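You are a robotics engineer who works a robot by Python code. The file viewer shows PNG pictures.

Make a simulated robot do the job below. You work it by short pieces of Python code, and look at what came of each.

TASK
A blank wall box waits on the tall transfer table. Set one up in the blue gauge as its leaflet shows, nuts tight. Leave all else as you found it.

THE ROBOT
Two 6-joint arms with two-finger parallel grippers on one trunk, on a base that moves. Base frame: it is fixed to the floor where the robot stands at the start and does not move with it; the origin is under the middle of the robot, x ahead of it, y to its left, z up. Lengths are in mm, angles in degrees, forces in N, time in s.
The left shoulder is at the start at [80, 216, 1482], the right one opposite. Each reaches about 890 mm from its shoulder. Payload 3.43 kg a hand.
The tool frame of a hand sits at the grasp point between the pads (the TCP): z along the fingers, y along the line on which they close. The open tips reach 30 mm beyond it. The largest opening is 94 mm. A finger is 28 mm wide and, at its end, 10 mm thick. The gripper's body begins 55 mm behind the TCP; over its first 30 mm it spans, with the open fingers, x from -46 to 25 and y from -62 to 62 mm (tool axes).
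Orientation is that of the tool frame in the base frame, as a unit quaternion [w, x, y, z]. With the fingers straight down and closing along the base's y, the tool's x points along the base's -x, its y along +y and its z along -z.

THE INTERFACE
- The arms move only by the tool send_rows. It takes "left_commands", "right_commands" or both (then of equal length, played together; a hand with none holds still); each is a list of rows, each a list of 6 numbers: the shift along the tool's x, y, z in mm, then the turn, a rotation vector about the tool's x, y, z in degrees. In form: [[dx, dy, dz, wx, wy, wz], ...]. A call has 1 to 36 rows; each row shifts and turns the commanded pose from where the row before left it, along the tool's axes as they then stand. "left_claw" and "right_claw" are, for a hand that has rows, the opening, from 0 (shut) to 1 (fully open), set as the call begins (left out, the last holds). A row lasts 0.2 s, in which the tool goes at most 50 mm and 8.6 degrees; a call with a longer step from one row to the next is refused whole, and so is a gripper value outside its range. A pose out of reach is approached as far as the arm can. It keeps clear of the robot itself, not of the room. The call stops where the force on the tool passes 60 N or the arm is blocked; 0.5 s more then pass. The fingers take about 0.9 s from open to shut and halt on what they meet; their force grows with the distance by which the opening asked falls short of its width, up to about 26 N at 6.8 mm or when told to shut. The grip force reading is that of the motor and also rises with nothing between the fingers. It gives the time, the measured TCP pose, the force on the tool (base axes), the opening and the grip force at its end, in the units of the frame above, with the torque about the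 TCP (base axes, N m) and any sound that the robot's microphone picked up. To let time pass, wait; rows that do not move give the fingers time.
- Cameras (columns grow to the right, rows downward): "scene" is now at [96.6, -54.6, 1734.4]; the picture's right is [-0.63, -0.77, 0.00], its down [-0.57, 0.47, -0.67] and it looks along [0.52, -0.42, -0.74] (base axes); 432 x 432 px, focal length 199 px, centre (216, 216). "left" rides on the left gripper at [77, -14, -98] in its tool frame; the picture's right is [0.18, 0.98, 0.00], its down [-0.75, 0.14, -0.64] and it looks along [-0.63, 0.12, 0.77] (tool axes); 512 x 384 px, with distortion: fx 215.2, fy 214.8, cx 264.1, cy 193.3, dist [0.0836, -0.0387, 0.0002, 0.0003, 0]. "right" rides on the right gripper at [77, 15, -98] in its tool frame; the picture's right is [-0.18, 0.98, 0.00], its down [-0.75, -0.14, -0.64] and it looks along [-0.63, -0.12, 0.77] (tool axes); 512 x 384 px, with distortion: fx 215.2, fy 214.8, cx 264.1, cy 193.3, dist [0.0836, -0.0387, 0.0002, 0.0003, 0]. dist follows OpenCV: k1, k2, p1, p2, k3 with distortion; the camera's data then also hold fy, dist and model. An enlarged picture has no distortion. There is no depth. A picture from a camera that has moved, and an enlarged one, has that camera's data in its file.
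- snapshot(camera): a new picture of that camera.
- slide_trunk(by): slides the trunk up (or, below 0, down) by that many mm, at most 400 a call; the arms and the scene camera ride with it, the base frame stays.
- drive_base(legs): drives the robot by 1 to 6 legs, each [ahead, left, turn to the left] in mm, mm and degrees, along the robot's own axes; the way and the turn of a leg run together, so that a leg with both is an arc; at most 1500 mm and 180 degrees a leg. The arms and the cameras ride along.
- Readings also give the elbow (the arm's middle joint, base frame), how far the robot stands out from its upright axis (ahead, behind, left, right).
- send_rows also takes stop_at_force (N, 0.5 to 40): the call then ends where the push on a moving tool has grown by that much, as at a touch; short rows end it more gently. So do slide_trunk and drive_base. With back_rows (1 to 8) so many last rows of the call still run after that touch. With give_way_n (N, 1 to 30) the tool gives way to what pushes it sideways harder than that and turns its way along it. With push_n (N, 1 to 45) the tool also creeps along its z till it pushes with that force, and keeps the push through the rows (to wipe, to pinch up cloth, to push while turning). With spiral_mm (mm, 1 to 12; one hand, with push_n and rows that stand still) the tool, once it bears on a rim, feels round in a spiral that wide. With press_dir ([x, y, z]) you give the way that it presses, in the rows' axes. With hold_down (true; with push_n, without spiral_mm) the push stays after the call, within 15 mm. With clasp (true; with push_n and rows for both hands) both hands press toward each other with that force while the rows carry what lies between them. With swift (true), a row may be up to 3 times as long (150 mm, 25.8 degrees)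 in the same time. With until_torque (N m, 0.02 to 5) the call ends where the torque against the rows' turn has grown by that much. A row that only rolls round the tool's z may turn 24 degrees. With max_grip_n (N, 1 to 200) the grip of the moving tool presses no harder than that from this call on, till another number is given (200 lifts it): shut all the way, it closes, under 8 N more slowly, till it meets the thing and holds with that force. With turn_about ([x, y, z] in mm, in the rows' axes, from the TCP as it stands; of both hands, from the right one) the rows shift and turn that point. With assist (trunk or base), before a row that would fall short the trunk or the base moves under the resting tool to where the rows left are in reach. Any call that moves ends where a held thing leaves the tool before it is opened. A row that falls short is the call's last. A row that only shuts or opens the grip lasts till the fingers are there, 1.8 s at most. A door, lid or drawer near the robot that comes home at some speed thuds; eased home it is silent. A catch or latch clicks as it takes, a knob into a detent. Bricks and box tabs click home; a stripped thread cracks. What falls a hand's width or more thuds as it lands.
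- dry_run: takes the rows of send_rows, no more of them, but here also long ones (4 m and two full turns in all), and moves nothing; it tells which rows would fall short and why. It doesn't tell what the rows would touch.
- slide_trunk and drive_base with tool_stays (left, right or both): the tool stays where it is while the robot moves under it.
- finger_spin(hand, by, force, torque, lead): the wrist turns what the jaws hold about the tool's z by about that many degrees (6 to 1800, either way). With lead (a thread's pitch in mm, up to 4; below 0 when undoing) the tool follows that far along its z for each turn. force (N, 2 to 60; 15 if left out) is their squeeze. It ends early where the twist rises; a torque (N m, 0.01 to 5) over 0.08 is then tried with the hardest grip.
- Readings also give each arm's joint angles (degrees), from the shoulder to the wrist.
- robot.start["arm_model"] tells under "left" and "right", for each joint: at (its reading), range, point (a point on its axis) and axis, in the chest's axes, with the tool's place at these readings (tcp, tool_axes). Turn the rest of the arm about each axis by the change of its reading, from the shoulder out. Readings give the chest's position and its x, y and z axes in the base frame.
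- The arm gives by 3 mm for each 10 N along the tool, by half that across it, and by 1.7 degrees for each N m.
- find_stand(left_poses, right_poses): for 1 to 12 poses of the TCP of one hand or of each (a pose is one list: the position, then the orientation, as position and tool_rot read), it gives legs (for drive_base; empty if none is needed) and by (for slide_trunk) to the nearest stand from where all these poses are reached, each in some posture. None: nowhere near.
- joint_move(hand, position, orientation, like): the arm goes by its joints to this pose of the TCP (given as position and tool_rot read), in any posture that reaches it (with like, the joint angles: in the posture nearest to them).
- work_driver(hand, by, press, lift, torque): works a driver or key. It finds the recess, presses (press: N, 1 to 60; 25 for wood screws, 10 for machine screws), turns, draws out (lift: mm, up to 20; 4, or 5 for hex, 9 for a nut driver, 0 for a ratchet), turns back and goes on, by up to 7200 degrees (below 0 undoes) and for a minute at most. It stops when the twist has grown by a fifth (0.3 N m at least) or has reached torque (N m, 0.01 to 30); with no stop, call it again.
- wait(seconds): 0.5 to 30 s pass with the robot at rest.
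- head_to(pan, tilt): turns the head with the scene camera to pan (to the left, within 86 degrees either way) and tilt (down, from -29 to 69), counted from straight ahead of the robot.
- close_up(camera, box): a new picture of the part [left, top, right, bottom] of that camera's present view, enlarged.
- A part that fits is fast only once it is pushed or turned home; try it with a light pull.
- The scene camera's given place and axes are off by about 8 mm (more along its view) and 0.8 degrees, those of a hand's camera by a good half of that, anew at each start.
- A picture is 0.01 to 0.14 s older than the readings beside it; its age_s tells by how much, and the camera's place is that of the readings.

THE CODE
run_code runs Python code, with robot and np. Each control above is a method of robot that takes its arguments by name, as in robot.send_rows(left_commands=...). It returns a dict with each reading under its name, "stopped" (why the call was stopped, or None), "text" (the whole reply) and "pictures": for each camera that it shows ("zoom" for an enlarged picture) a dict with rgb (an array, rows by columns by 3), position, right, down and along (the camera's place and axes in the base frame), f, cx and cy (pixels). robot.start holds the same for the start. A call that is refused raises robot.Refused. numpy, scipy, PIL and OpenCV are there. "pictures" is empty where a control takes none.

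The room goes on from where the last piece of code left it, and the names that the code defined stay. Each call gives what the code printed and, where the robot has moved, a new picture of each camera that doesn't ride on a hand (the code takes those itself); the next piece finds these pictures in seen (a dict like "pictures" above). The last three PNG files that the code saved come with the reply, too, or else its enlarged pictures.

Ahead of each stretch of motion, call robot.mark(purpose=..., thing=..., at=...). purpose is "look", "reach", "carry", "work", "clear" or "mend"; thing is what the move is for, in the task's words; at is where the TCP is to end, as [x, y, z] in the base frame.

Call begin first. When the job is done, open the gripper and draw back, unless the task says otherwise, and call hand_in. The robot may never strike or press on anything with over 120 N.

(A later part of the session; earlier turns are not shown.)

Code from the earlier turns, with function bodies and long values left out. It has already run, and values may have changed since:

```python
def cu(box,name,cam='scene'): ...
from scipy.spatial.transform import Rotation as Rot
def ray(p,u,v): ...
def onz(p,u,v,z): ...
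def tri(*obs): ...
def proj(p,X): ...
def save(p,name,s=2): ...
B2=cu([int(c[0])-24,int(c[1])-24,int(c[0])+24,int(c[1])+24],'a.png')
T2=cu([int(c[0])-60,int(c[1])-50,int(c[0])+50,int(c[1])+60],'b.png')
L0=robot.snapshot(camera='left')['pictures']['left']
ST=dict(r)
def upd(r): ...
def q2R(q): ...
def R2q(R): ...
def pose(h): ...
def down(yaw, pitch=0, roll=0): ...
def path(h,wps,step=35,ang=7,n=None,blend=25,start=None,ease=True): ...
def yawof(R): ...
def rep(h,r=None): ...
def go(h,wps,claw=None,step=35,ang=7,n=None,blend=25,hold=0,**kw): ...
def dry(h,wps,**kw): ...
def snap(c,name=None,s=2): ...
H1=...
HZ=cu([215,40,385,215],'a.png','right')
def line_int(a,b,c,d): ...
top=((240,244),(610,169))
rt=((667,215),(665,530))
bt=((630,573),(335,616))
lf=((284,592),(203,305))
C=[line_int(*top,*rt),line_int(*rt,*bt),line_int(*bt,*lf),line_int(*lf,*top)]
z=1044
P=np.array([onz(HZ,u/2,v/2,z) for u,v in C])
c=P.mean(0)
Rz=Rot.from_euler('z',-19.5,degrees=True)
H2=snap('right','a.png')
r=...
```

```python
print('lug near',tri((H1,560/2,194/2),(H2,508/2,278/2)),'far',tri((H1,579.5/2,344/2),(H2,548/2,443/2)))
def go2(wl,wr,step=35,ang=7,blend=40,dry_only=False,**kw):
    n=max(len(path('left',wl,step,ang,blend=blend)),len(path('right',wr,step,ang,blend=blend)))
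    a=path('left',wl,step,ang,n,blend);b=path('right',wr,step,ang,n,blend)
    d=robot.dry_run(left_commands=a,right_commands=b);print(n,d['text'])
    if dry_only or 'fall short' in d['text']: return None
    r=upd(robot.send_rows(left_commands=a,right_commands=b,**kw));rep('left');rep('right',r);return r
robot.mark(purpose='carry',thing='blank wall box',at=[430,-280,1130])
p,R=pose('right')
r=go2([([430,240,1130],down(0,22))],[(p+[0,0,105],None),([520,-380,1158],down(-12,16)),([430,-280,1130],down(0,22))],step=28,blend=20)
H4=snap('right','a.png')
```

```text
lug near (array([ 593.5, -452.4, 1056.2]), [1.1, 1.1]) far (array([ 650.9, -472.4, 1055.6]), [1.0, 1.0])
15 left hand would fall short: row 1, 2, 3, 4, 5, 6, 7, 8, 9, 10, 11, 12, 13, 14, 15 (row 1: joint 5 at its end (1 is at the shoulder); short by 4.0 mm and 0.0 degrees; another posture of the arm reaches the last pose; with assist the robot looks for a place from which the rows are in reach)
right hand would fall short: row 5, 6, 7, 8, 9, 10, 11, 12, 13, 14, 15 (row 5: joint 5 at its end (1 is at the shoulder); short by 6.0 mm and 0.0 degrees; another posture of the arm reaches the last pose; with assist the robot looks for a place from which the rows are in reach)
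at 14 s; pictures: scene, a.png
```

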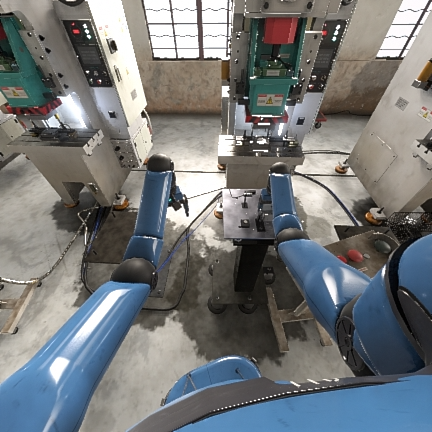

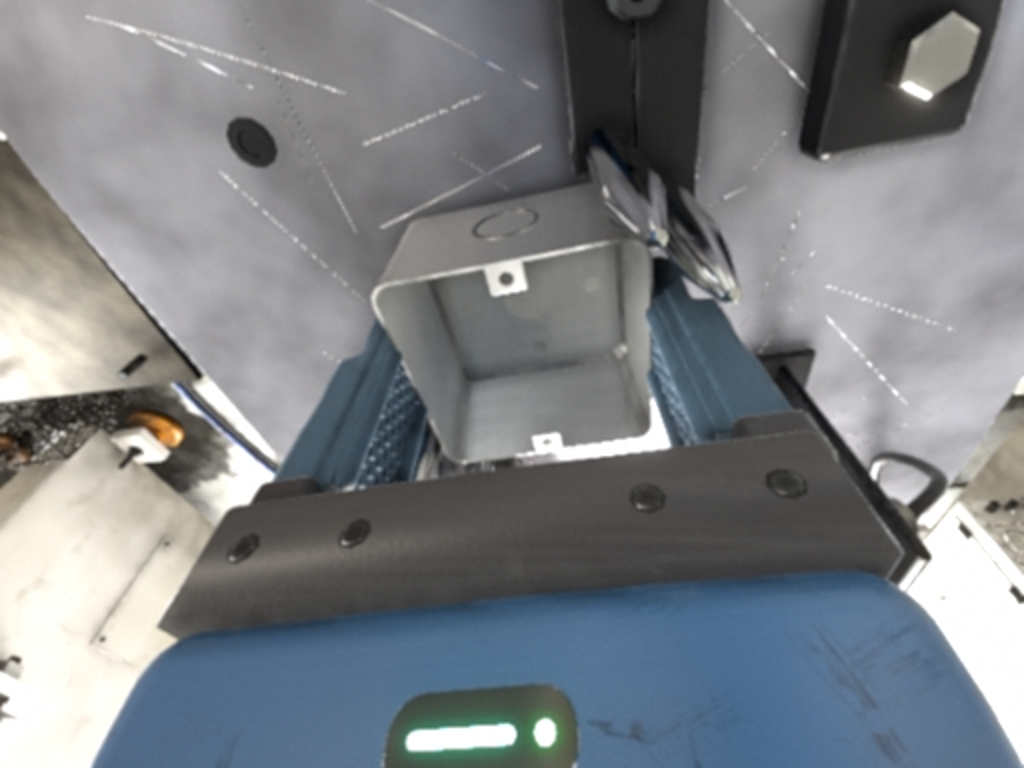

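```python
from scipy.optimize import least_squares
AM=robot.start['arm_model']
def fk(h,q):
    m=AM[h];R=Rot.identity();t=np.zeros(3);pts=[]
    for i in range(7):
        ax=np.array(m['axis'][i]);pt=np.array(m['point'][i]);pts.append(R.apply(pt)+t)
        if np.linalg.norm(ax)<.5: continue
        Ri=Rot.from_rotvec(ax*np.radians(q[i]-m['at'][i]));ti=pt-Ri.apply(pt)
        t=R.apply(ti)+t;R=R*Ri
    return R.apply(m['tcp'])+t,R*Rot.from_matrix(np.array(m['tool_axes']).T),pts
def chest(): return np.array(ST['chest position']),Rot.from_matrix(np.array(ST['chest axes']).T)
def ik(h,p,R,q0=None,ch=None):
    cp,cR=ch or chest();p=cR.inv().apply(np.array(p)-cp);R=cR.inv()*R
    q0=np.array(q0 if q0 is not None else ST[h+'_joint angles'],float);idx=[0,1,3,4,5,6]
    def f(x):
        q=q0.copy();q[idx]=x;a,b,_=fk(h,q);return np.r_[a-p,5*(b*R.inv()).as_rotvec(degrees=True)]
    s=least_squares(f,q0[idx]);q=q0.copy();q[idx]=s.x;return q,round(float(np.linalg.norm(s.fun)),1)
print(ik('right',*pose('right')))
for P,pt in [([623,-462,1150],0),([520,-380,1158],25),([520,-380,1158],35),([450,-280,1130],35),([450,-280,1130],45)]:
    print(P,pt,ik('right',P,down(-10,pt)))
for P,pt in [([450,240,1130],35),([450,240,1130],45)]:
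    print(P,pt,ik('left',P,down(0,pt)))
```

```text
(array([ 24.4,  43.4,   0. ,  56. ,  -0. , -99.1,  -5.1]), 0.0)
[623, -462, 1150] 0 (array([  24.4,   47.1,    0. ,   66.4,    0. , -113.5,  -14.4]), 0.0)
[520, -380, 1158] 25 (array([  22.8,   16.1,    0. ,  119.3,    5.8, -110.9,   -9.6]), 0.0)
[520, -380, 1158] 35 (array([ 23.9,  10.3,   0. , 123.7,   8.1, -99.8, -10.1]), 0.0)
[450, -280, 1130] 35 (array([  9.8,  -6.7,   0. , 137.7,  -0.1, -96. ,   0.1]), 0.0)
[450, -280, 1130] 45 (array([  9.8, -13.5,   0. , 139. ,  -0.1, -80.5,   0.2]), 0.0)
[450, 240, 1130] 35 (array([  5.5,  -7.4,   0. , 138.4,   3.1, -96.2,  -4.2]), 0.0)
[450, 240, 1130] 45 (array([  6.1, -14.3,   0. , 139.7,   4.4, -80.6,  -5.1]), 0.0)
at 14 s; pictures: none, as the robot has not moved
```

```python
robot.mark(purpose='carry',thing='blank wall box',at=[470,-280,1140])
p,R=pose('right')
r=go2([([590,50,1160],down(-15,18)),([470,260,1140],down(0,35))],[(p+[0,0,98],None),([540,-385,1158],down(-15,25)),([470,-280,1140],down(0,35))],step=28,blend=15)
H4=snap('right','a.png')
```

```text
14 every row is in reach
left t 16.9 stop None p [ 469.4  258.7 1139.1] yaw 0.2 z [0.576, 0.004, -0.817] F [0.4, -0.1, 0.2] T [0.0, 0.02, 0.02] w 94.1 g 0.0 j [9.0, -3.2, 0.0, 136.2, 5.0, -98.2, -6.7]
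right t 16.9 stop None p [ 471.8 -279.7 1138.7] yaw -0.2 z [0.571, -0.006, -0.821] F [-0.5, 0.7, -1.1] T [-0.02, 0.06, 0.02] w 74.4 g 25.4 j [12.9, -2.0, 0.0, 135.0, 7.0, -98.7, -9.6]
  >> left joints allow a turn about the tool's z of: [160.0, -170.0]
  >> right joints allow a turn about the tool's z of: [180.0, -160.0]
at 17 s; pictures: scene, a.png
```

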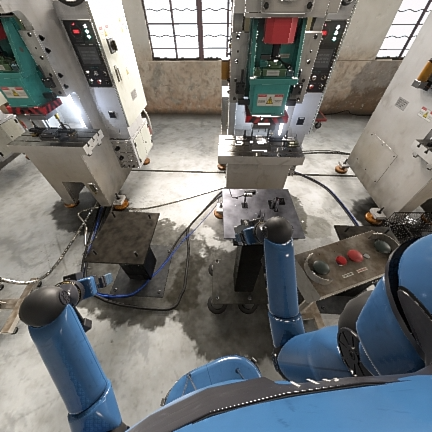

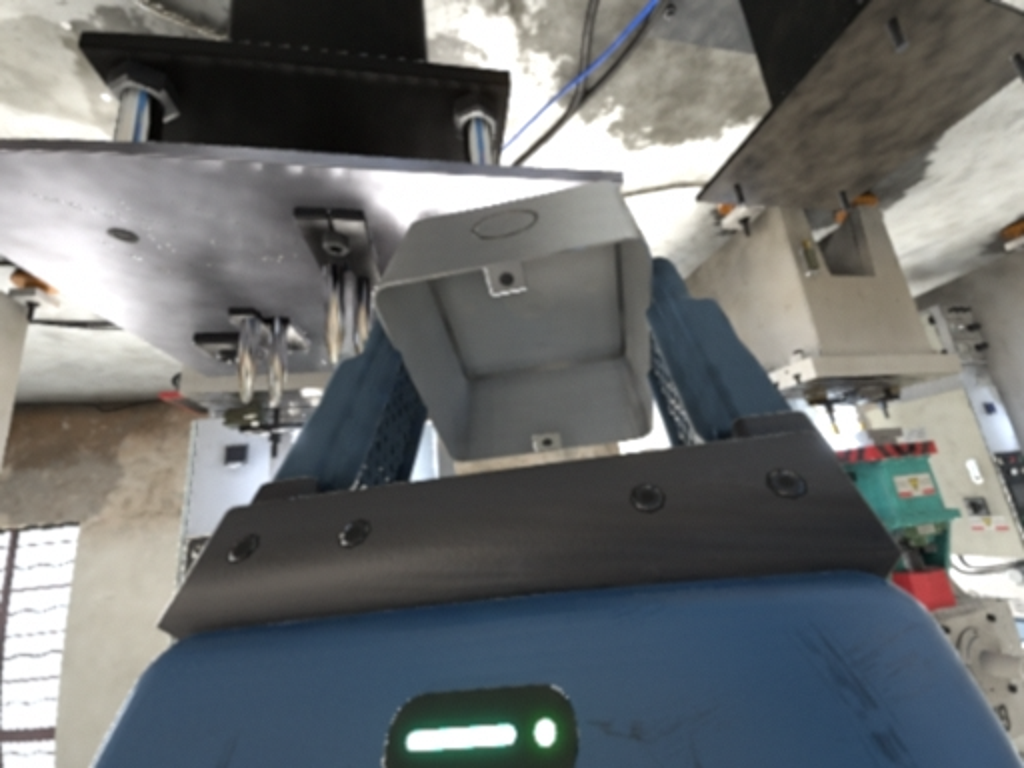

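```python
S=seen['scene']
print('console foot',onz(S,280,350,50),'table foot',onz(S,213,305,100),onz(S,270,305,100),'console',onz(S,305,305,850),onz(S,305,305,950),'own base',onz(S,225,357,300))
print(ST['stands out'])
```

```text
console foot [ 122.8 -512.9   50. ] table foot [ 553.7 -165.1  100. ] [ 402.8 -581.5  100. ] console [ 217.6 -465.5  850. ] [ 205.3 -415.9  950. ] own base [ 201.2 -118.4  300. ]
[501.0, 332.0, 321.0, 332.0]
at 17 s; pictures: none, as the robot has not moved
```

```python
robot.mark(purpose='carry',thing='blank wall box',at=[-350,420,1140])
r=upd(robot.drive_base(legs=[[0,0,160.5]]));rep('right',r);print(r['robot x, y, heading'])
r=upd(robot.head_to(pan=0,tilt=32))
```

```text
right t 23.6 stop None p [-351.6  419.8 1139. ] yaw 160.3 z [-0.536, 0.197, -0.821] F [0.1, 0.2, -1.9] T [0.0, -0.07, 0.03] w 74.4 g 25.6 j [12.9, -2.0, 0.0, 135.1, 7.0, -98.8, -9.5]
[-1.1, 1.8, 160.6]
at 25 s; pictures: scene
```

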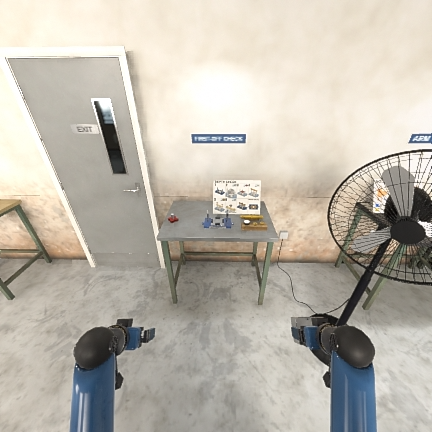

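```python
S3=seen['scene']
A3=cu([208,172,266,220],'a.png'); B3=cu([196,185,272,245],'b.png'); C3=cu([150,170,290,310],'c.png')
RW=Rot.from_euler('z',160.5,degrees=True)
for n,uv in dict(legL=(175,303),legR=(260,304),fanbase=(310,335),fanb2=(330,315)).items(): print(n,RW.inv().apply(onz(S3,*uv,0)))
for z in (750,800,850,900): print(z,RW.inv().apply(onz(S3,157,237,z)),RW.inv().apply(onz(S3,279,238,z)),RW.inv().apply(onz(S3,218,225,z)))
```

```text
legL [1335.9  403.5    0. ]
legR [1325.6 -428.8   -0. ]
fanbase [1033.6 -800.5    0. ]
fanb2 [ 1213.1 -1057.9     0. ]
750 [1422.2  484.4  750. ] [1409.8 -511.3  750. ] [1595.7  -16.6  750. ]
800 [1358.2  460.4  800. ] [1346.5 -486.   800. ] [1523.1  -15.8  800. ]
850 [1294.2  436.4  850. ] [1283.1 -460.7  850. ] [1450.5  -14.9  850. ]
900 [1230.3  412.5  900. ] [1219.7 -435.4  900. ] [1377.9  -14.1  900. ]
at 25 s; pictures: a.png, b.png, c.png
```

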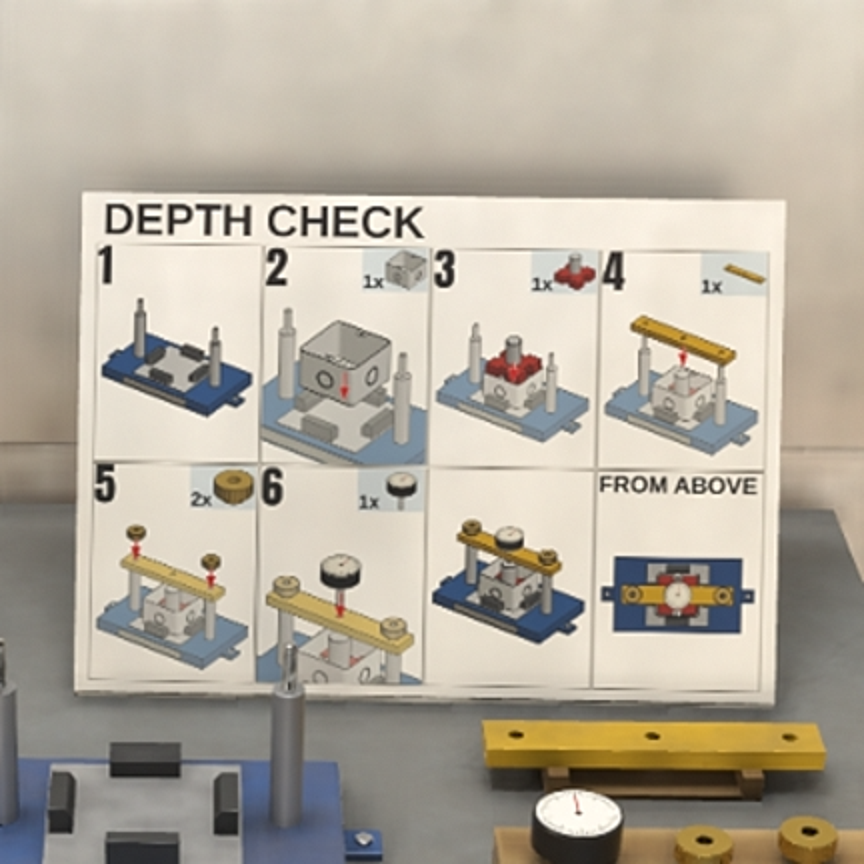

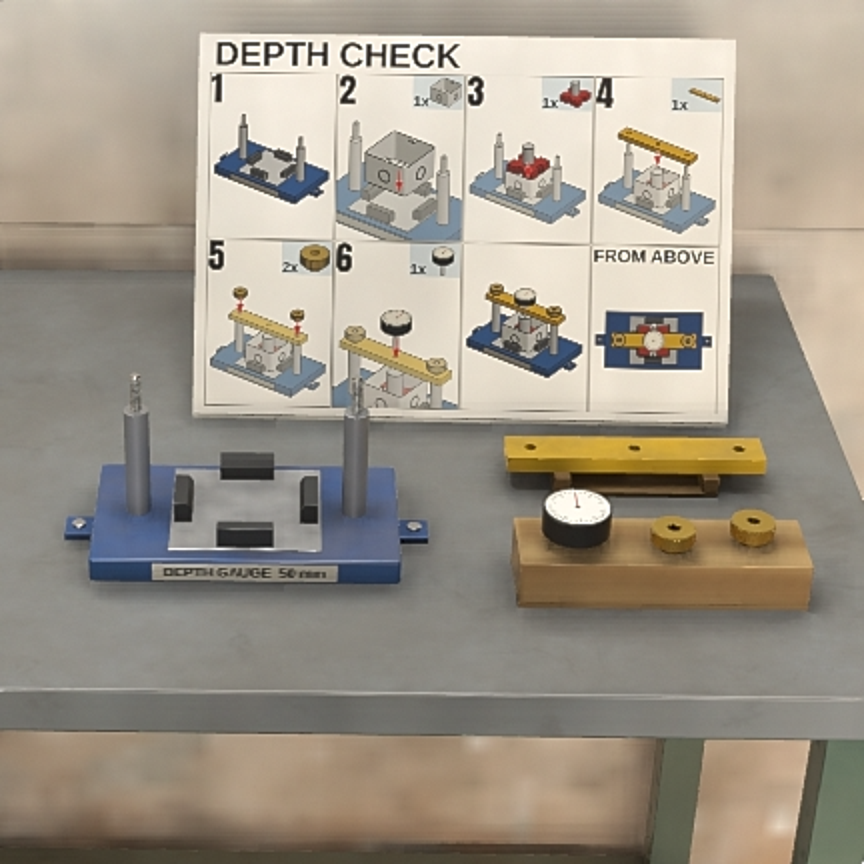

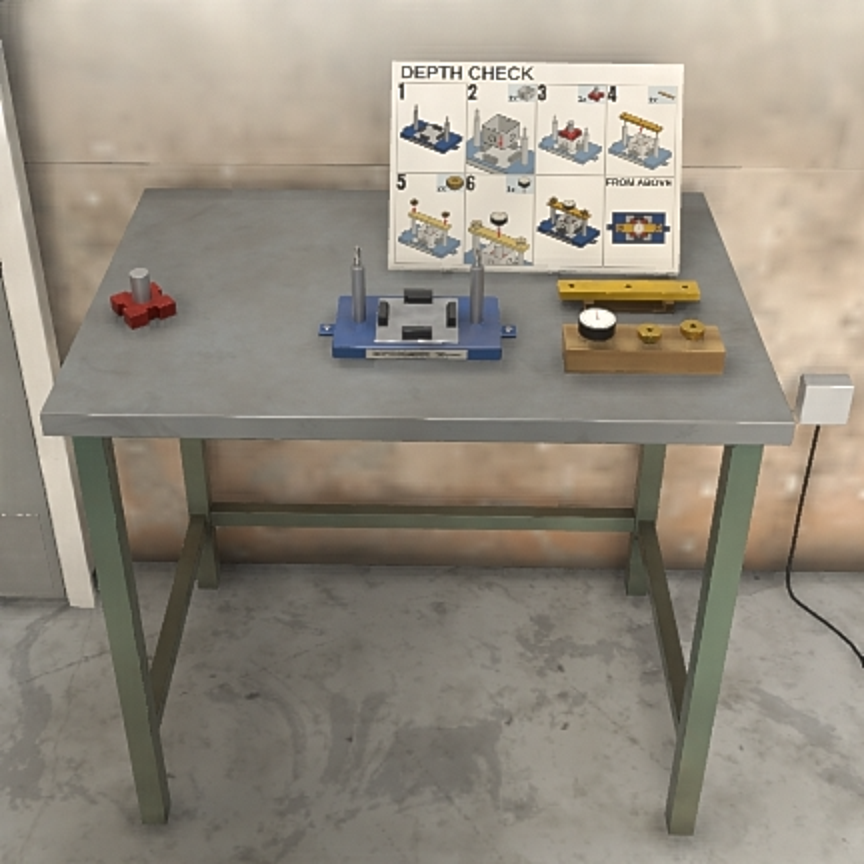

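```python
RWi=RW.inv()
def W(p):
    if p.get('W'): return p
    q=dict(p);q['W']=True
    for k in('position','right','down','along'): q[k]=RWi.apply(np.array(p[k],float))
    return q
def pose(h): return RWi.apply(np.array(ST[h+'_position'],float)), RWi*q2R(ST[h+'_tool_rot'])
def chest(): return RWi.apply(np.array(ST['chest position'])),RWi*Rot.from_matrix(np.array(ST['chest axes']).T)
def snap(c,name=None,s=2):
    p=W(robot.snapshot(camera=c)['pictures'][c])
    if name: save(p,name,s)
    return p
def cu(box,name=None,cam='scene'):
    p=W(robot.close_up(camera=cam,box=[int(round(b)) for b in box])['pictures']['zoom'])
    if name: save(p,name)
    return p
def mark(purpose,thing,at): robot.mark(purpose=purpose,thing=thing,at=[float(x) for x in RW.apply(np.array(at,float))])
A3,B3,C3,S3=map(W,(A3,B3,C3,S3))
z=850
print('base front',onz(B3,90/2,582/2,z),onz(B3,400/2,583/2,z),'plug',onz(C3,143/2,318/2,z),'block',onz(B3,518/2,606/2,z),onz(B3,808/2,608/2,z),'bridge stand',onz(B3,553/2,494/2,z),onz(B3,716/2,495/2,z),'leaflet',onz(B3,193/2,416/2,z),onz(B3,727/2,422/2,z))
pb=onz(B3,139/2,512/2,z+20);print('post',pb)
for v in (410,375):
    o,d=ray(B3,136/2,v/2);print(o+d*(pb[0]-o[0])/d[0])
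for D in (480,520,560):
  for cz in (1481,1440):
    ch=(np.array([0,0,cz]),Rot.identity())
    print(D,cz,[ (ik('right',P,down(0),q0=[-20,30,0,80,0,-100,20],ch=ch)[0][[3,5]]) for P in ([D,0,920],[D,-80,1060],[D,0,1080],[D+80,-290,890],[D-40,-290,1000],[D,80,980])])
```

```text
base front [1406.3   96.   850. ] [1405.3 -118.   850. ] plug [1500.5  354.9  850. ] block [1378.5 -196.6  850. ] [1376.3 -393.4  850. ] bridge stand [1517.4 -237.2  850. ] [1516.2 -356.4  850. ] leaflet [1627.2   27.9  850. ] [1618.6 -383.5  850. ]
post [1463.5   63.7  870. ]
[1463.5   64.   954.3]
[1463.5   63.4  982.2]
480 1481 [array([ 77.4, -93.4]), array([ 104.8, -119.6]), array([ 100. , -120.6]), array([ 62.2, -84.8]), array([ 108.2, -111.7]), array([  77. , -100.5])]
480 1440 [array([  84.7, -100.7]), array([ 108.8, -126.5]), array([ 103.5, -127.1]), array([ 71.3, -92.8]), array([ 113.4, -119.1]), array([  83. , -107.4])]
520 1481 [array([ 67.9, -90.3]), array([  96.6, -116.9]), array([  91.6, -117.5]), array([ 47.6, -79.1]), array([ 100.7, -110.2]), array([ 67.4, -96.8])]
520 1440 [array([ 75.8, -97.8]), array([ 100.5, -123.4]), array([  95.2, -123.7]), array([ 58.9, -88.2]), array([ 105.9, -117.3]), array([  73.9, -103.9])]
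560 1481 [array([ 55.9, -85.8]), array([  87.3, -113.5]), array([  82.2, -113.7]), array([ 12.5, -62.2]), array([  92.4, -108. ]), array([ 55.3, -91.8])]
560 1440 [array([ 65.1, -93.9]), array([  91.4, -119.8]), array([  85.9, -119.7]), array([ 41.5, -80.7]), array([  97.6, -114.9]), array([ 63. , -99.3])]
at 25 s; pictures: none, as the robot has not moved
```

```python
mark('carry','blank wall box',[1420,-295,1140])
r=upd(robot.drive_base(legs=[[950,-15,0]]));rep('right',r);print(r['robot x, y, heading'],chest()[0])
r=upd(robot.head_to(pan=0,tilt=60))
```

```text
right t 33.1 stop None p [1437.1 -278.6 1138.7] yaw 0.6 z [0.57, 0.001, -0.822] F [0.4, -0.3, -2.0] T [-0.02, -0.04, 0.04] w 74.4 g 26.4 j [12.9, -2.0, 0.0, 135.1, 7.0, -98.8, -9.5]
[-906.4, 327.6, 161.4] [ 963.1   -5.  1481.7]
at 34 s; pictures: scene
```

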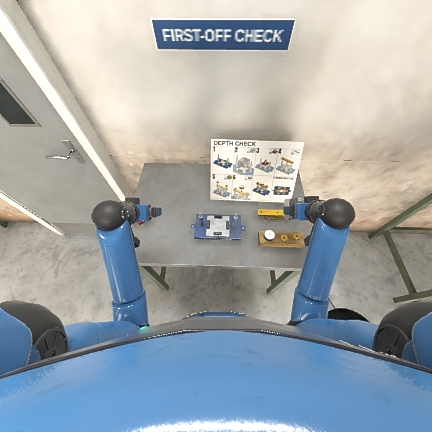

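```python
S4=W(seen['scene'])
cu([230,143,282,177],'a.png');cu([252,168,300,206],'b.png');cu([208,168,258,206],'c.png')
```

```text
at 34 s; pictures: a.png, b.png, c.png
```

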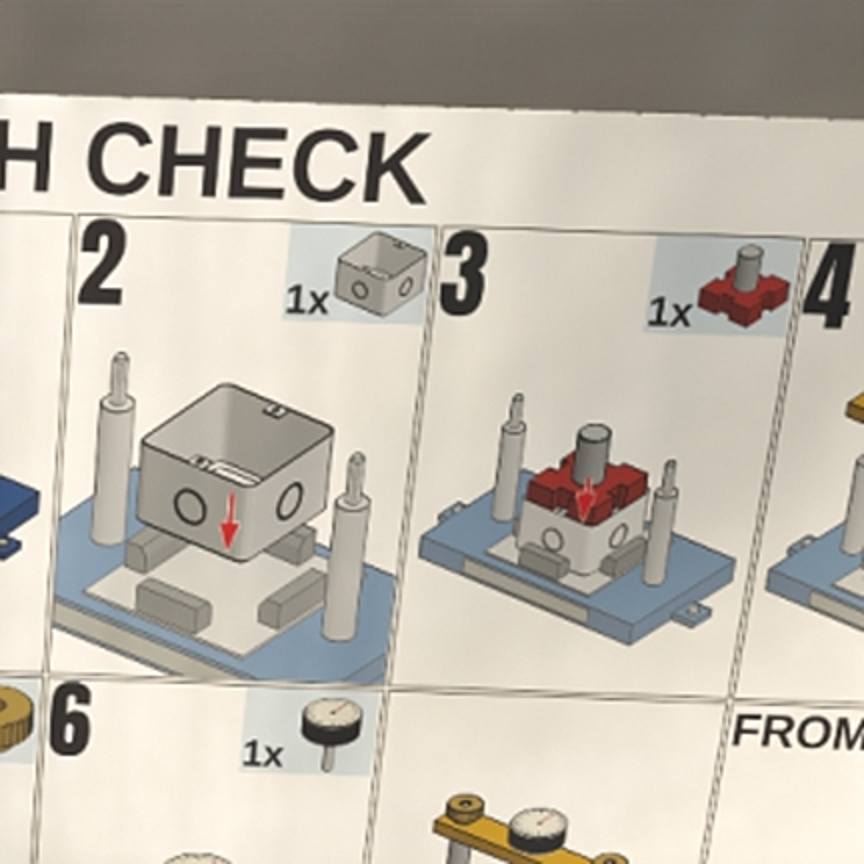

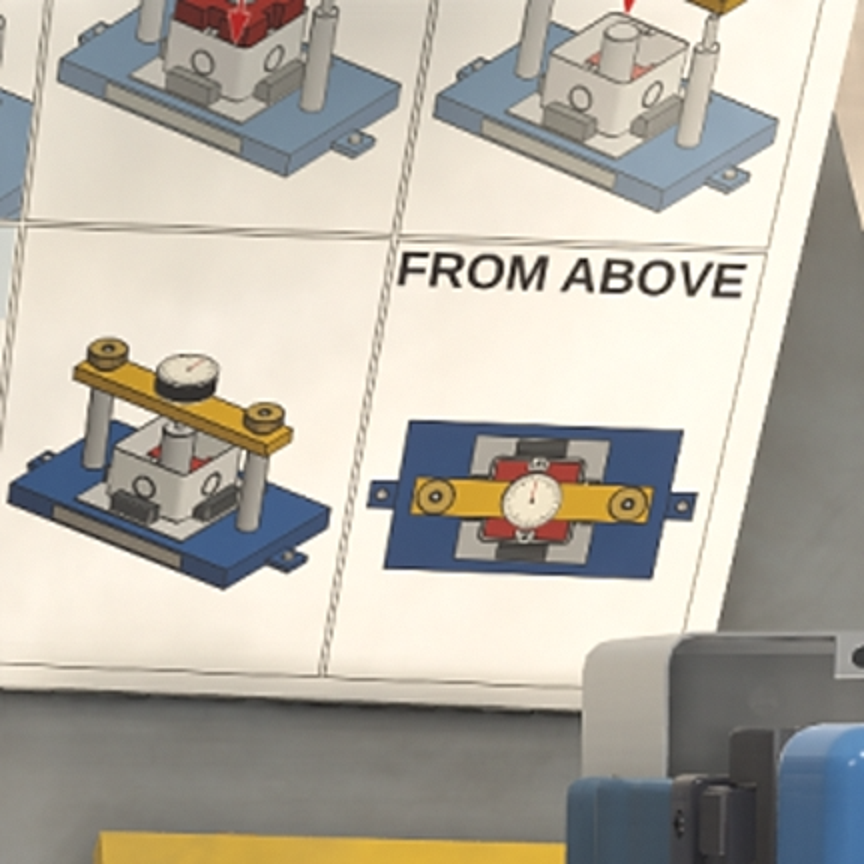

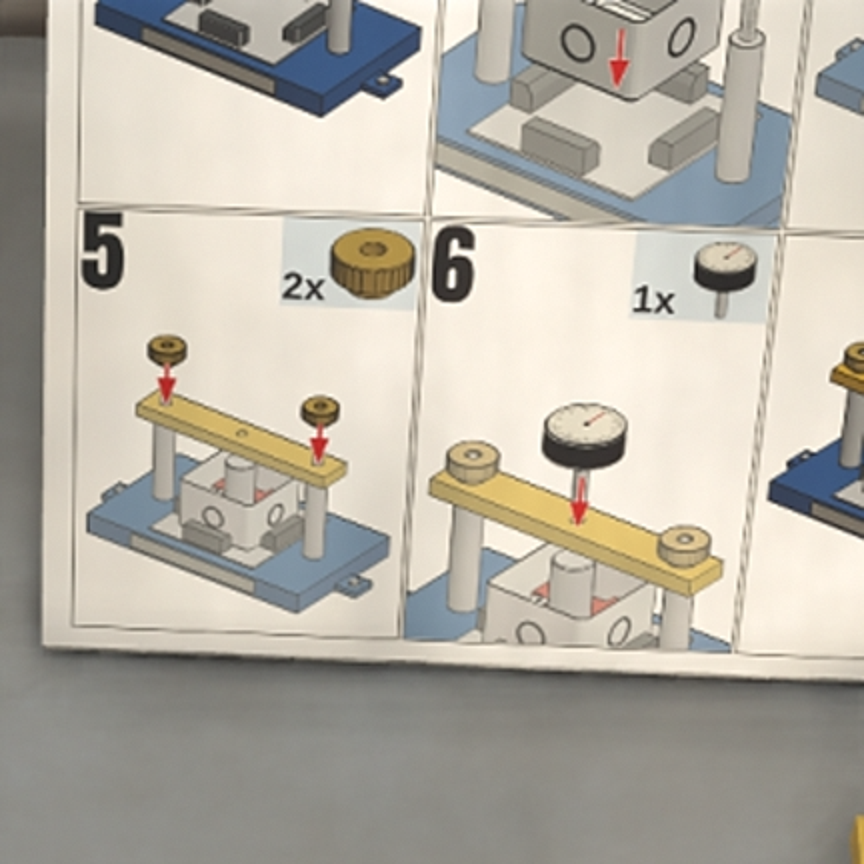

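```python
G4=cu([188,196,248,256],'a.png');P4=cu([252,198,312,258],'b.png');L4=snap('left','c.png');R4=snap('right')
```

```text
at 34 s; pictures: a.png, b.png, c.png
```

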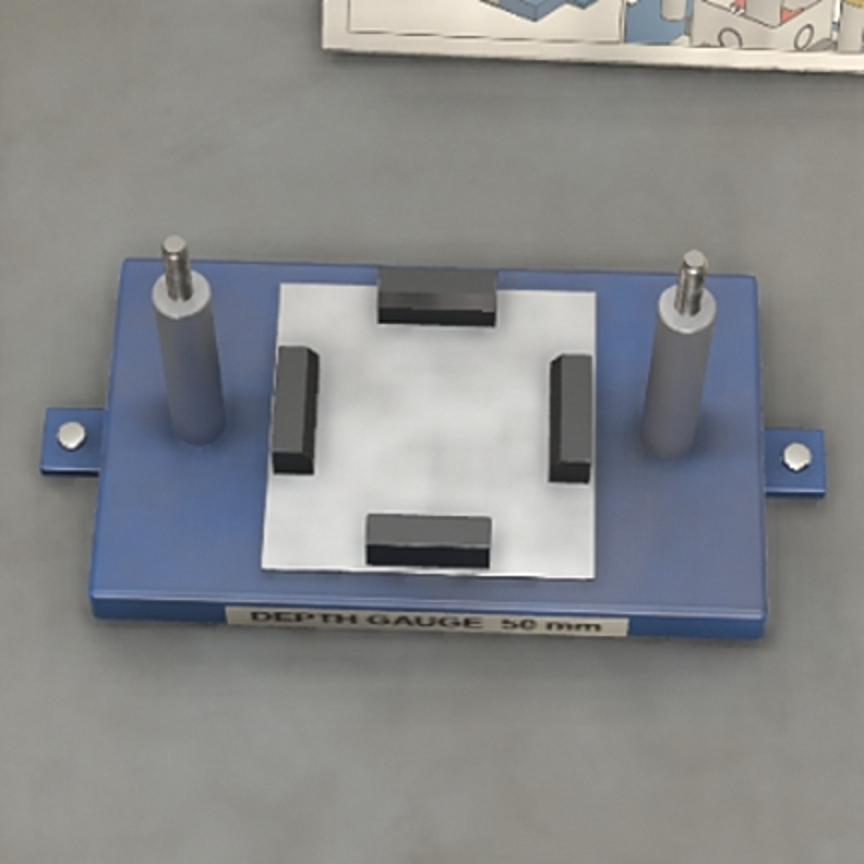

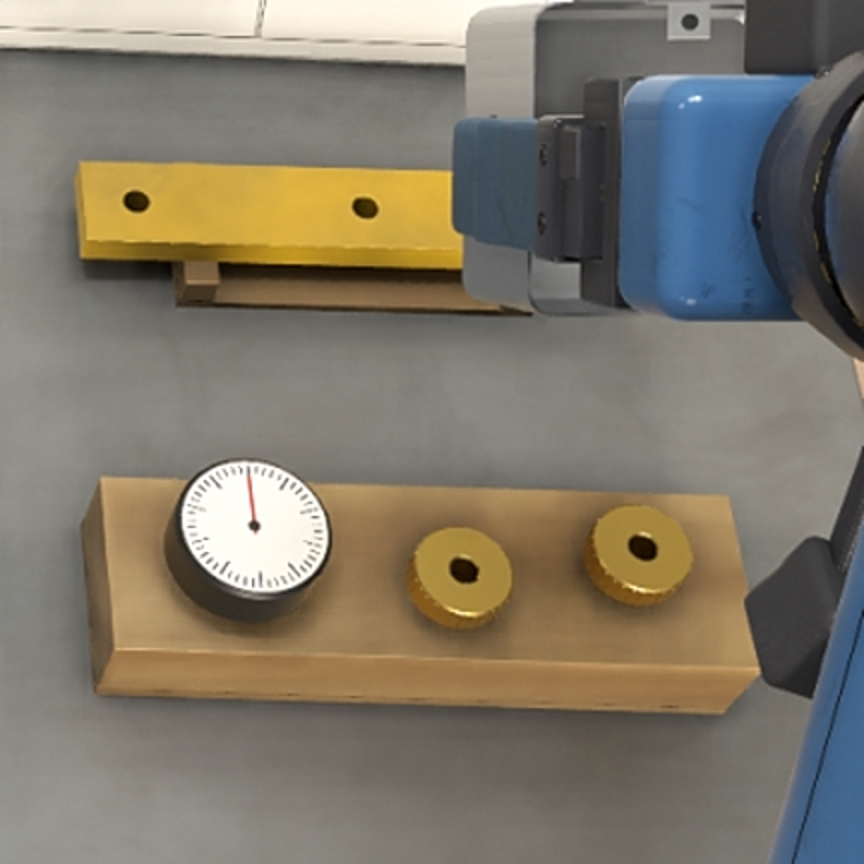

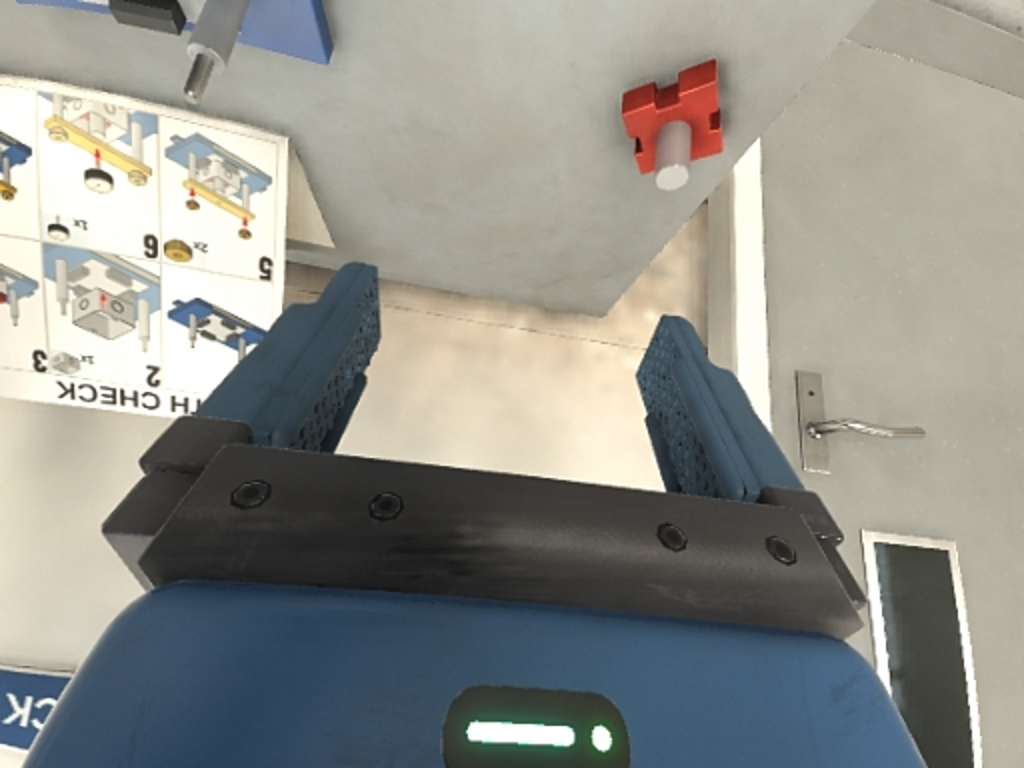

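```python
save(R4,'a.png')
print('stud L',tri((G4,175/2,244/2),(B3,136/2,376/2)),tri((G4,175/2,244/2),(L4,192/2,97/2)))
print('stud R',tri((G4,694/2,259/2),(B3,358/2,379/2)))
print('corner',tri((G4,123/2,259/2),(B3,102/2,465/2)),tri((G4,123/2,259/2),(L4,327/2,64/2)))
print('plug top',tri((C3,139/2,272/2),(L4,672/2,177/2)))
LZ4=cu([295,15,385,105],'b.png','left')
```

```text
stud L (array([1524.3,   69.7,  946.3]), [3.4, 3.4]) (array([1515.4,   74.6,  979.2]), [10.0, 10.0])
stud R (array([1522.6,  -90.6,  944.3]), [1.2, 1.2])
corner (array([1586.2,  100. ,  831.6]), [3.1, 3.1]) (array([1574. ,  103.8,  872.8]), [11.4, 11.4])
plug top (array([1637.7,  396.6,  845.9]), [12.0, 12.0])
at 34 s; pictures: a.png, b.png
```

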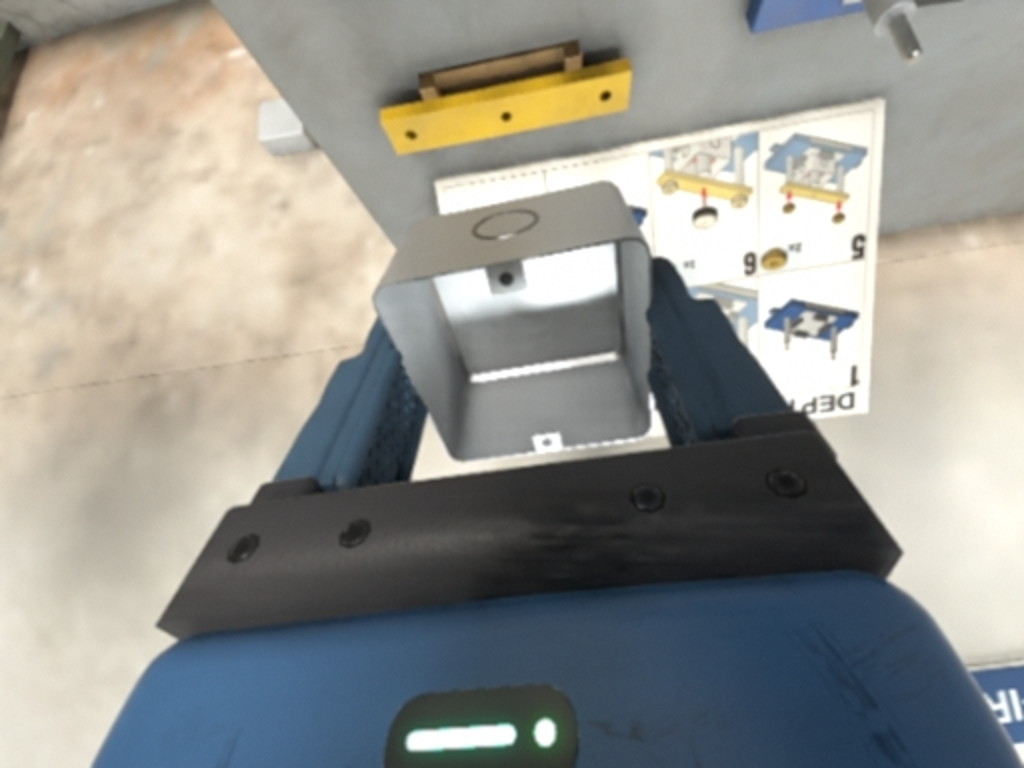

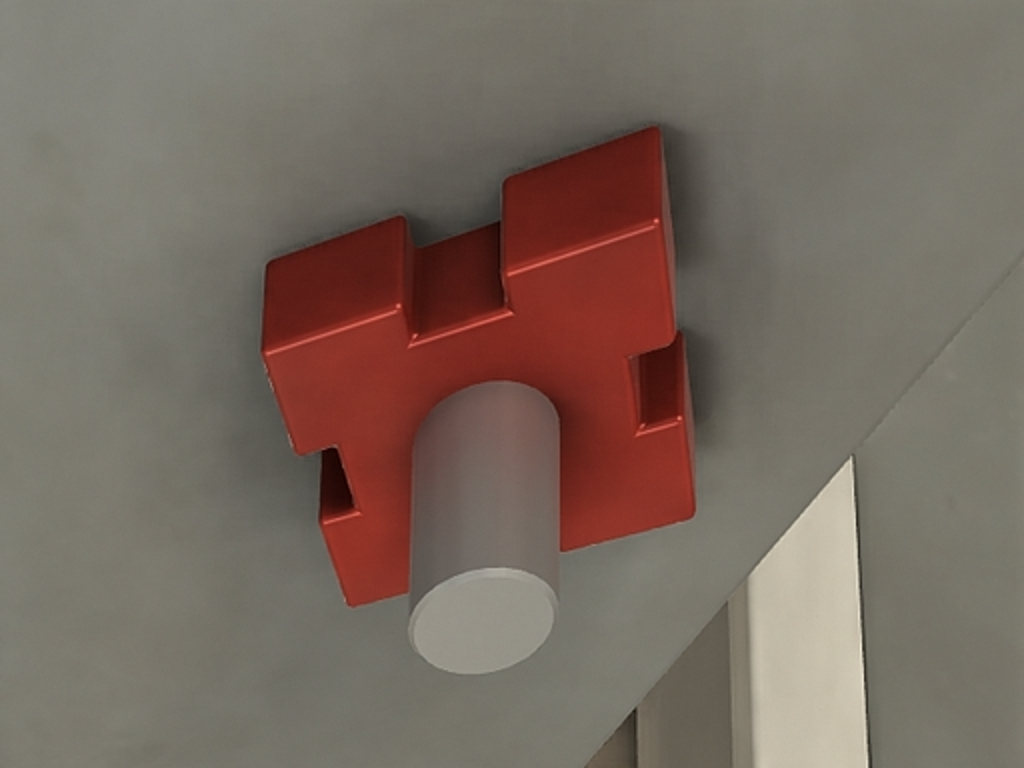

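```python
OBS=[]  # (cam, pic, name, u, v, sigma_px) ; pixel values as read in 2x pictures
def ob(cam,pic,d,s=1.0):
    pic=W(pic)
    for n,(u,v) in d.items(): OBS.append((cam,pic,n,u/2,v/2,s))
ob('right',H1,dict(lugN=(560,194),lugF=(579.5,344),hole=(355,101),scr=(445,413)),.5)
ob('right',HZ,dict(pinN=(680,133),pinL=(791,233),pinR=(232,695),pinF=(328,742)),1)
ob('right',H2,dict(lugN=(508,278),lugF=(548,443),hole=(250,141)),.5)
ob('right',H4,dict(hole=(123,235),tNL=(621,181)),.7)
ob('scene',B2,dict(lugN=(521,467),lugF=(478,283),hole=(801,694),scr=(729,213),pinL=(350,393),pinN=(421,438),pinF=(610,170),pinR=(680,209)),1.5)
ob('scene',T2,dict(tFL=(137,214),tNL=(149,598)),1)
ob('left',L0,dict(tFL=(134,417)),1)
ob('scene',G4,dict(sL=(175,244),sR=(694,259),gFL=(123,259),gFR=(757,277),lf=(323,48)),1)
ob('scene',B3,dict(sL=(136,376),sR=(358,379),gFL=(102,465),gFR=(394,468),lf=(193,416),hL=(530,447),hM=(634,448),hR=(739,449),n1=(674,527),n2=(753,520),dial=(577,506)),1)
ob('scene',P4,dict(hL=(136,201),hM=(365,207),n1=(464,570),n2=(643,547),dial=(254,525)),1)
ob('left',L4,dict(sL=(192,97),gFL=(327,64),lf=(287,136),plug=(672,177)),.7)
ob('scene',C3,dict(plug=(139,272)),1)
ob('right',R4,dict(sR=(912,55),gFR=(752,32),lf=(884,99),hL=(605,96),hM=(506,117),hR=(411,135)),.7)
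CAL={c:np.zeros(6) for c in('scene','left','right')}
def cor(cam,p,x=None):
    x=CAL[cam] if x is None else x
    M=np.stack([p['right'],p['down'],p['along']],1);q=dict(p)
    q['position']=p['position']+M@x[:3];M2=M@Rot.from_rotvec(x[3:],degrees=True).as_matrix()
    q['right'],q['down'],q['along']=M2.T;return q
EXTRA=[]
def ba(show=True):
    global PT
    names=sorted({o[2] for o in OBS});names=[n for n in names if sum(o[2]==n for o in OBS)>1]
    O=[o for o in OBS if o[2] in names]
    X0=[tri(*[(cor(o[0],o[1]),o[3],o[4]) for o in O if o[2]==n])[0] for n in names]
    cs=list(CAL)
    def f(x):
        cal={c:x[6*i:6*i+6] for i,c in enumerate(cs)};P=dict(zip(names,x[18:].reshape(-1,3)));r=[]
        for c,p,n,u,v,s in O:
            d=np.linalg.norm(P[n]-p['position']);sg=np.hypot(s,p['f']*(.4/d+.001))
            r+=list((proj(cor(c,p,cal[c]),P[n])[0]-[u,v])/sg)
        for c in cs: r+=list(cal[c]/(np.array([5,5,8,.6,.6,.6])*(1 if c=='scene' else .55)))
        for e in EXTRA: r+=list(np.atleast_1d(e(cal,P)))
        return np.array(r)
    s=least_squares(f,np.r_[np.concatenate([CAL[c] for c in cs]),np.ravel(X0)],loss='soft_l1',f_scale=2)
    for i,c in enumerate(cs): CAL[c]=s.x[6*i:6*i+6]
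    PT=dict(zip(names,s.x[18:].reshape(-1,3)))
    if show:
        for c in cs: print(c,np.round(CAL[c],2).tolist())
        print(PT);print('big',[(o[0],o[2],s.fun[2*i:2*i+2]) for i,o in enumerate(O) if np.abs(s.fun[2*i:2*i+2]).max()>2],'rms',np.sqrt(np.mean(s.fun**2)))
ba()
```

```text
scene [-1.89, 1.1, 8.09, 1.12, -0.36, 0.16]
left [1.0, -0.23, -3.56, 0.06, 0.04, 0.08]
right [-1.24, 0.83, -3.78, -0.35, 0.03, 0.61]
{'dial': array([1454.2, -227.7,  916.4]), 'gFL': array([1584.3,  107.1,  871.9]), 'gFR': array([1578.8, -110.3,  872. ]), 'hL': array([1595.5, -213.6,  878.8]), 'hM': array([1594. , -291.6,  878.8]), 'hR': array([1591.6, -369.8,  879.4]), 'hole': array([-678.2,  303.9, 1002.4]), 'lf': array([1685. ,   41.6,  857.2]), 'lugF': array([-771.2,  229. , 1058.5]), 'lugN': array([-710.6,  229. , 1056.4]), 'n1': array([1445.5, -293.7,  904.5]), 'n2': array([1453.7, -349.7,  904.8]), 'pinF': array([-783.6,  260. , 1085.3]), 'pinL': array([-710.9,  183.5, 1080.4]), 'pinN': array([-696.2,  198. , 1080.9]), 'pinR': array([-763.7,  271.9, 1091.6]), 'plug': array([1568.7,  374.6,  917.5]), 'sL': array([1522.1,   77.3,  981.6]), 'sR': array([1517.1,  -77.8,  980.8]), 'scr': array([-812.8,  306.1, 1042. ]), 'tFL': array([-957.5,   24.3,  985.8]), 'tNL': array([-618.8,   21.7, 1000.4])}
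big [('right', 'hole', array([0.5, 3. ]))] rms 0.5416648170736009
at 34 s; pictures: none, as the robot has not moved
```

```python
p=cor('left',LZ4)
for z in (868,872,876):
    P=np.array([onz(p,u/2,v/2,z) for u,v in [(263,355),(661,218),(696,516),(349,607)]])
    print(z,P.mean(0),[np.linalg.norm(P[i]-P[(i+1)%4]).round(1) for i in range(4)],[np.degrees(np.arctan2(*(P[(i+1)%4]-P[i])[[1,0]])).round(1) for i in range(4)])
go2([([1500,330,1060],down(14,15))],[([1480,-130,1085],down(-1,10))],dry_only=True)
```

```text
868 [1576.9  378.7  868. ] [np.float64(67.4), np.float64(67.5), np.float64(67.6), np.float64(66.5)] [np.float64(127.9), np.float64(36.9), np.float64(-52.9), np.float64(-143.2)]
872 [1573.3  376.9  872. ] [np.float64(66.5), np.float64(66.6), np.float64(66.7), np.float64(65.6)] [np.float64(127.9), np.float64(36.9), np.float64(-52.9), np.float64(-143.2)]
876 [1569.7  375.1  876. ] [np.float64(65.7), np.float64(65.8), np.float64(65.8), np.float64(64.8)] [np.float64(127.9), np.float64(36.9), np.float64(-52.9), np.float64(-143.2)]
6 every row is in reach
at 34 s; pictures: scene
```

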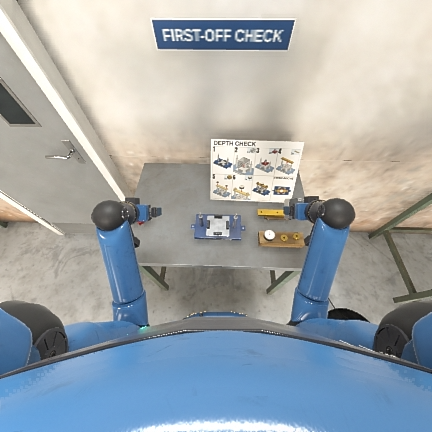

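```python
mark('carry','blank wall box',[1519.6,0,919])
r=go('right',[([1490,-140,1085],down(-1,9))])
R5=snap('right','a.png')
```

```text
right t 36.2 stop None p [1489.1 -140.6 1084. ] yaw -1.2 z [0.159, 0.001, -0.987] F [0.7, 0.5, -1.9] T [0.01, -0.01, 0.0] w 74.4 g 25.9 j [-10.2, 15.9, 0.0, 107.3, -1.8, -114.3, 11.4]
  >> right joints allow a turn about the tool's z of: [160.0, -180.0]
at 36 s; pictures: scene, a.png
```

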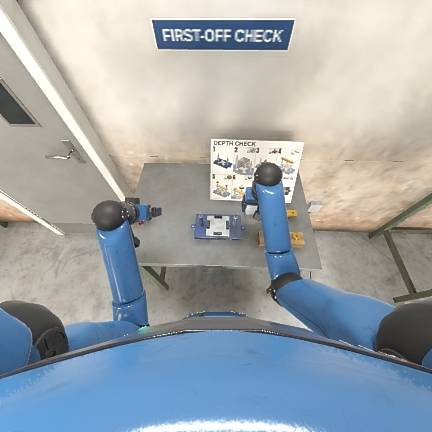

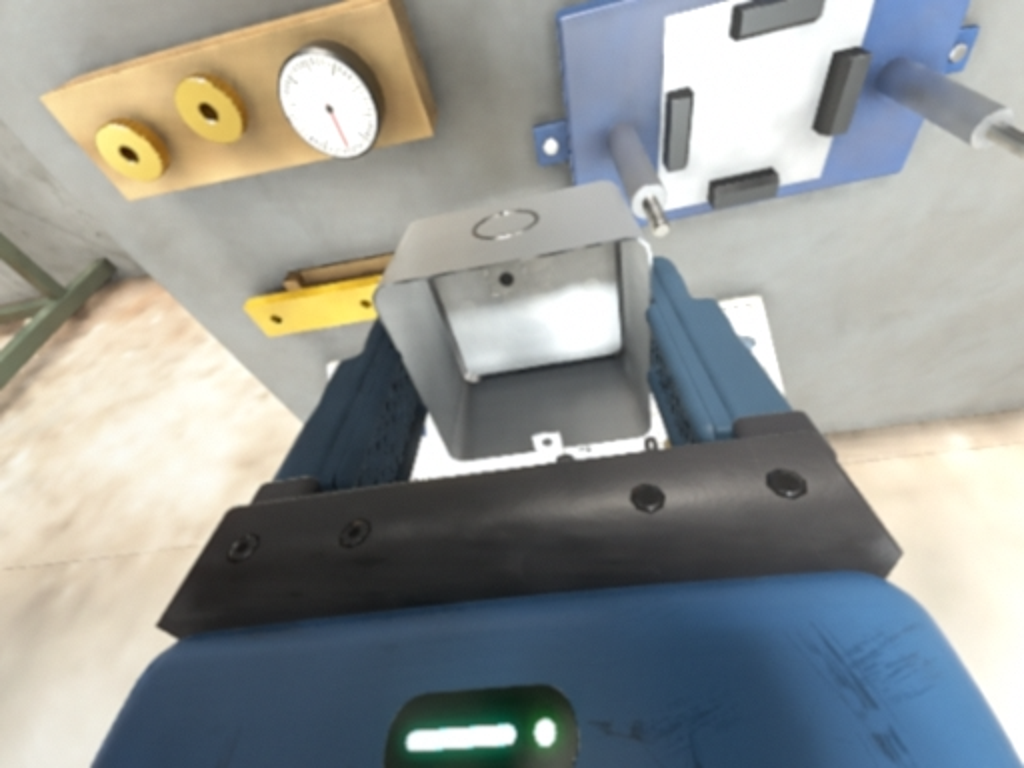

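```python
R5z=cu([290,0,470,135],'a.png','right');R5p=cu([20,0,220,150],None,'right')
ob('right',R5,dict(sR=(661,231),gFL=(901,172),lf=(760,295),hM=(366,303),hR=(276,319),n1=(208,111),n2=(128,154),dial=(330,109),bR=(551,147),bL=(959,53)),.6)
ob('scene',G4,dict(bL=(71,434),bR=(796,455),pFL=(280,283),pFR=(596,293),pNR=(594,577),pNL=(262,568)),1)
ob('right',R5,dict(pFL=(820,178),pNR=(664,17)),.6)
ba()
c=(PT['sL']+PT['sR'])/2;print(c)
r=go('right',[([1505,-50,1065],down(-1.7,5)),([c[0],c[1],1030],down(-1.7))],step=30)
R6=snap('right','b.png')
```

```text
scene [-1.4, 1.24, 8.63, 1.14, -0.37, 0.39]
left [0.69, -0.06, -3.06, 0.05, 0.01, 0.11]
right [-1.22, -0.54, -2.32, -0.27, -0.13, 0.82]
{'bL': array([1522. ,  121. ,  861.4]), 'bR': array([1517.8, -122.1,  857.4]), 'dial': array([1453.8, -228. ,  916. ]), 'gFL': array([1585.5,  106.6,  871.6]), 'gFR': array([1578.9, -110.8,  871.5]), 'hL': array([1594.7, -213.9,  878.6]), 'hM': array([1592.1, -291.4,  879.1]), 'hR': array([1589.7, -369.2,  879.5]), 'hole': array([-677.6,  303.8, 1000.4]), 'lf': array([1686. ,   40.9,  856.5]), 'lugF': array([-770.5,  229.4, 1057. ]), 'lugN': array([-709.8,  229.1, 1055.6]), 'n1': array([1444.2, -293.5,  904.6]), 'n2': array([1452.7, -349.8,  904.8]), 'pFL': array([1574.7,   52. ,  874.2]), 'pNR': array([1464.7,  -53.1,  871.7]), 'pinF': array([-779.3,  259.5, 1087.4]), 'pinL': array([-710.3,  184.1, 1079.7]), 'pinN': array([-695.7,  198.4, 1080.3]), 'pinR': array([-757.8,  270.2, 1096. ]), 'plug': array([1566.2,  372.7,  920.8]), 'sL': array([1522.8,   76.9,  981.4]), 'sR': array([1518.5,  -78.2,  980.1]), 'scr': array([-804.7,  303. , 1048.3]), 'tFL': array([-959.4,   25.3,  984.4]), 'tNL': array([-619.8,   21.7,  998.6])}
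big [('right', 'hole', array([0.5, 3.1]))] rms 0.5322113512598483
[1520.7   -0.7  980.7]
right t 38.1 stop None p [1521.    -0.8 1027.2] yaw -1.6 z [-0.002, -0.0, -1.0] F [0.1, 0.7, -1.0] T [0.0, 0.0, 0.01] w 74.4 g 26.0 j [-23.7, 29.2, 0.0, 76.3, 0.0, -105.6, 26.2]
  >> right joints allow a turn about the tool's z of: [140.0, -190.0]
at 38 s; pictures: scene, a.png, b.png
```

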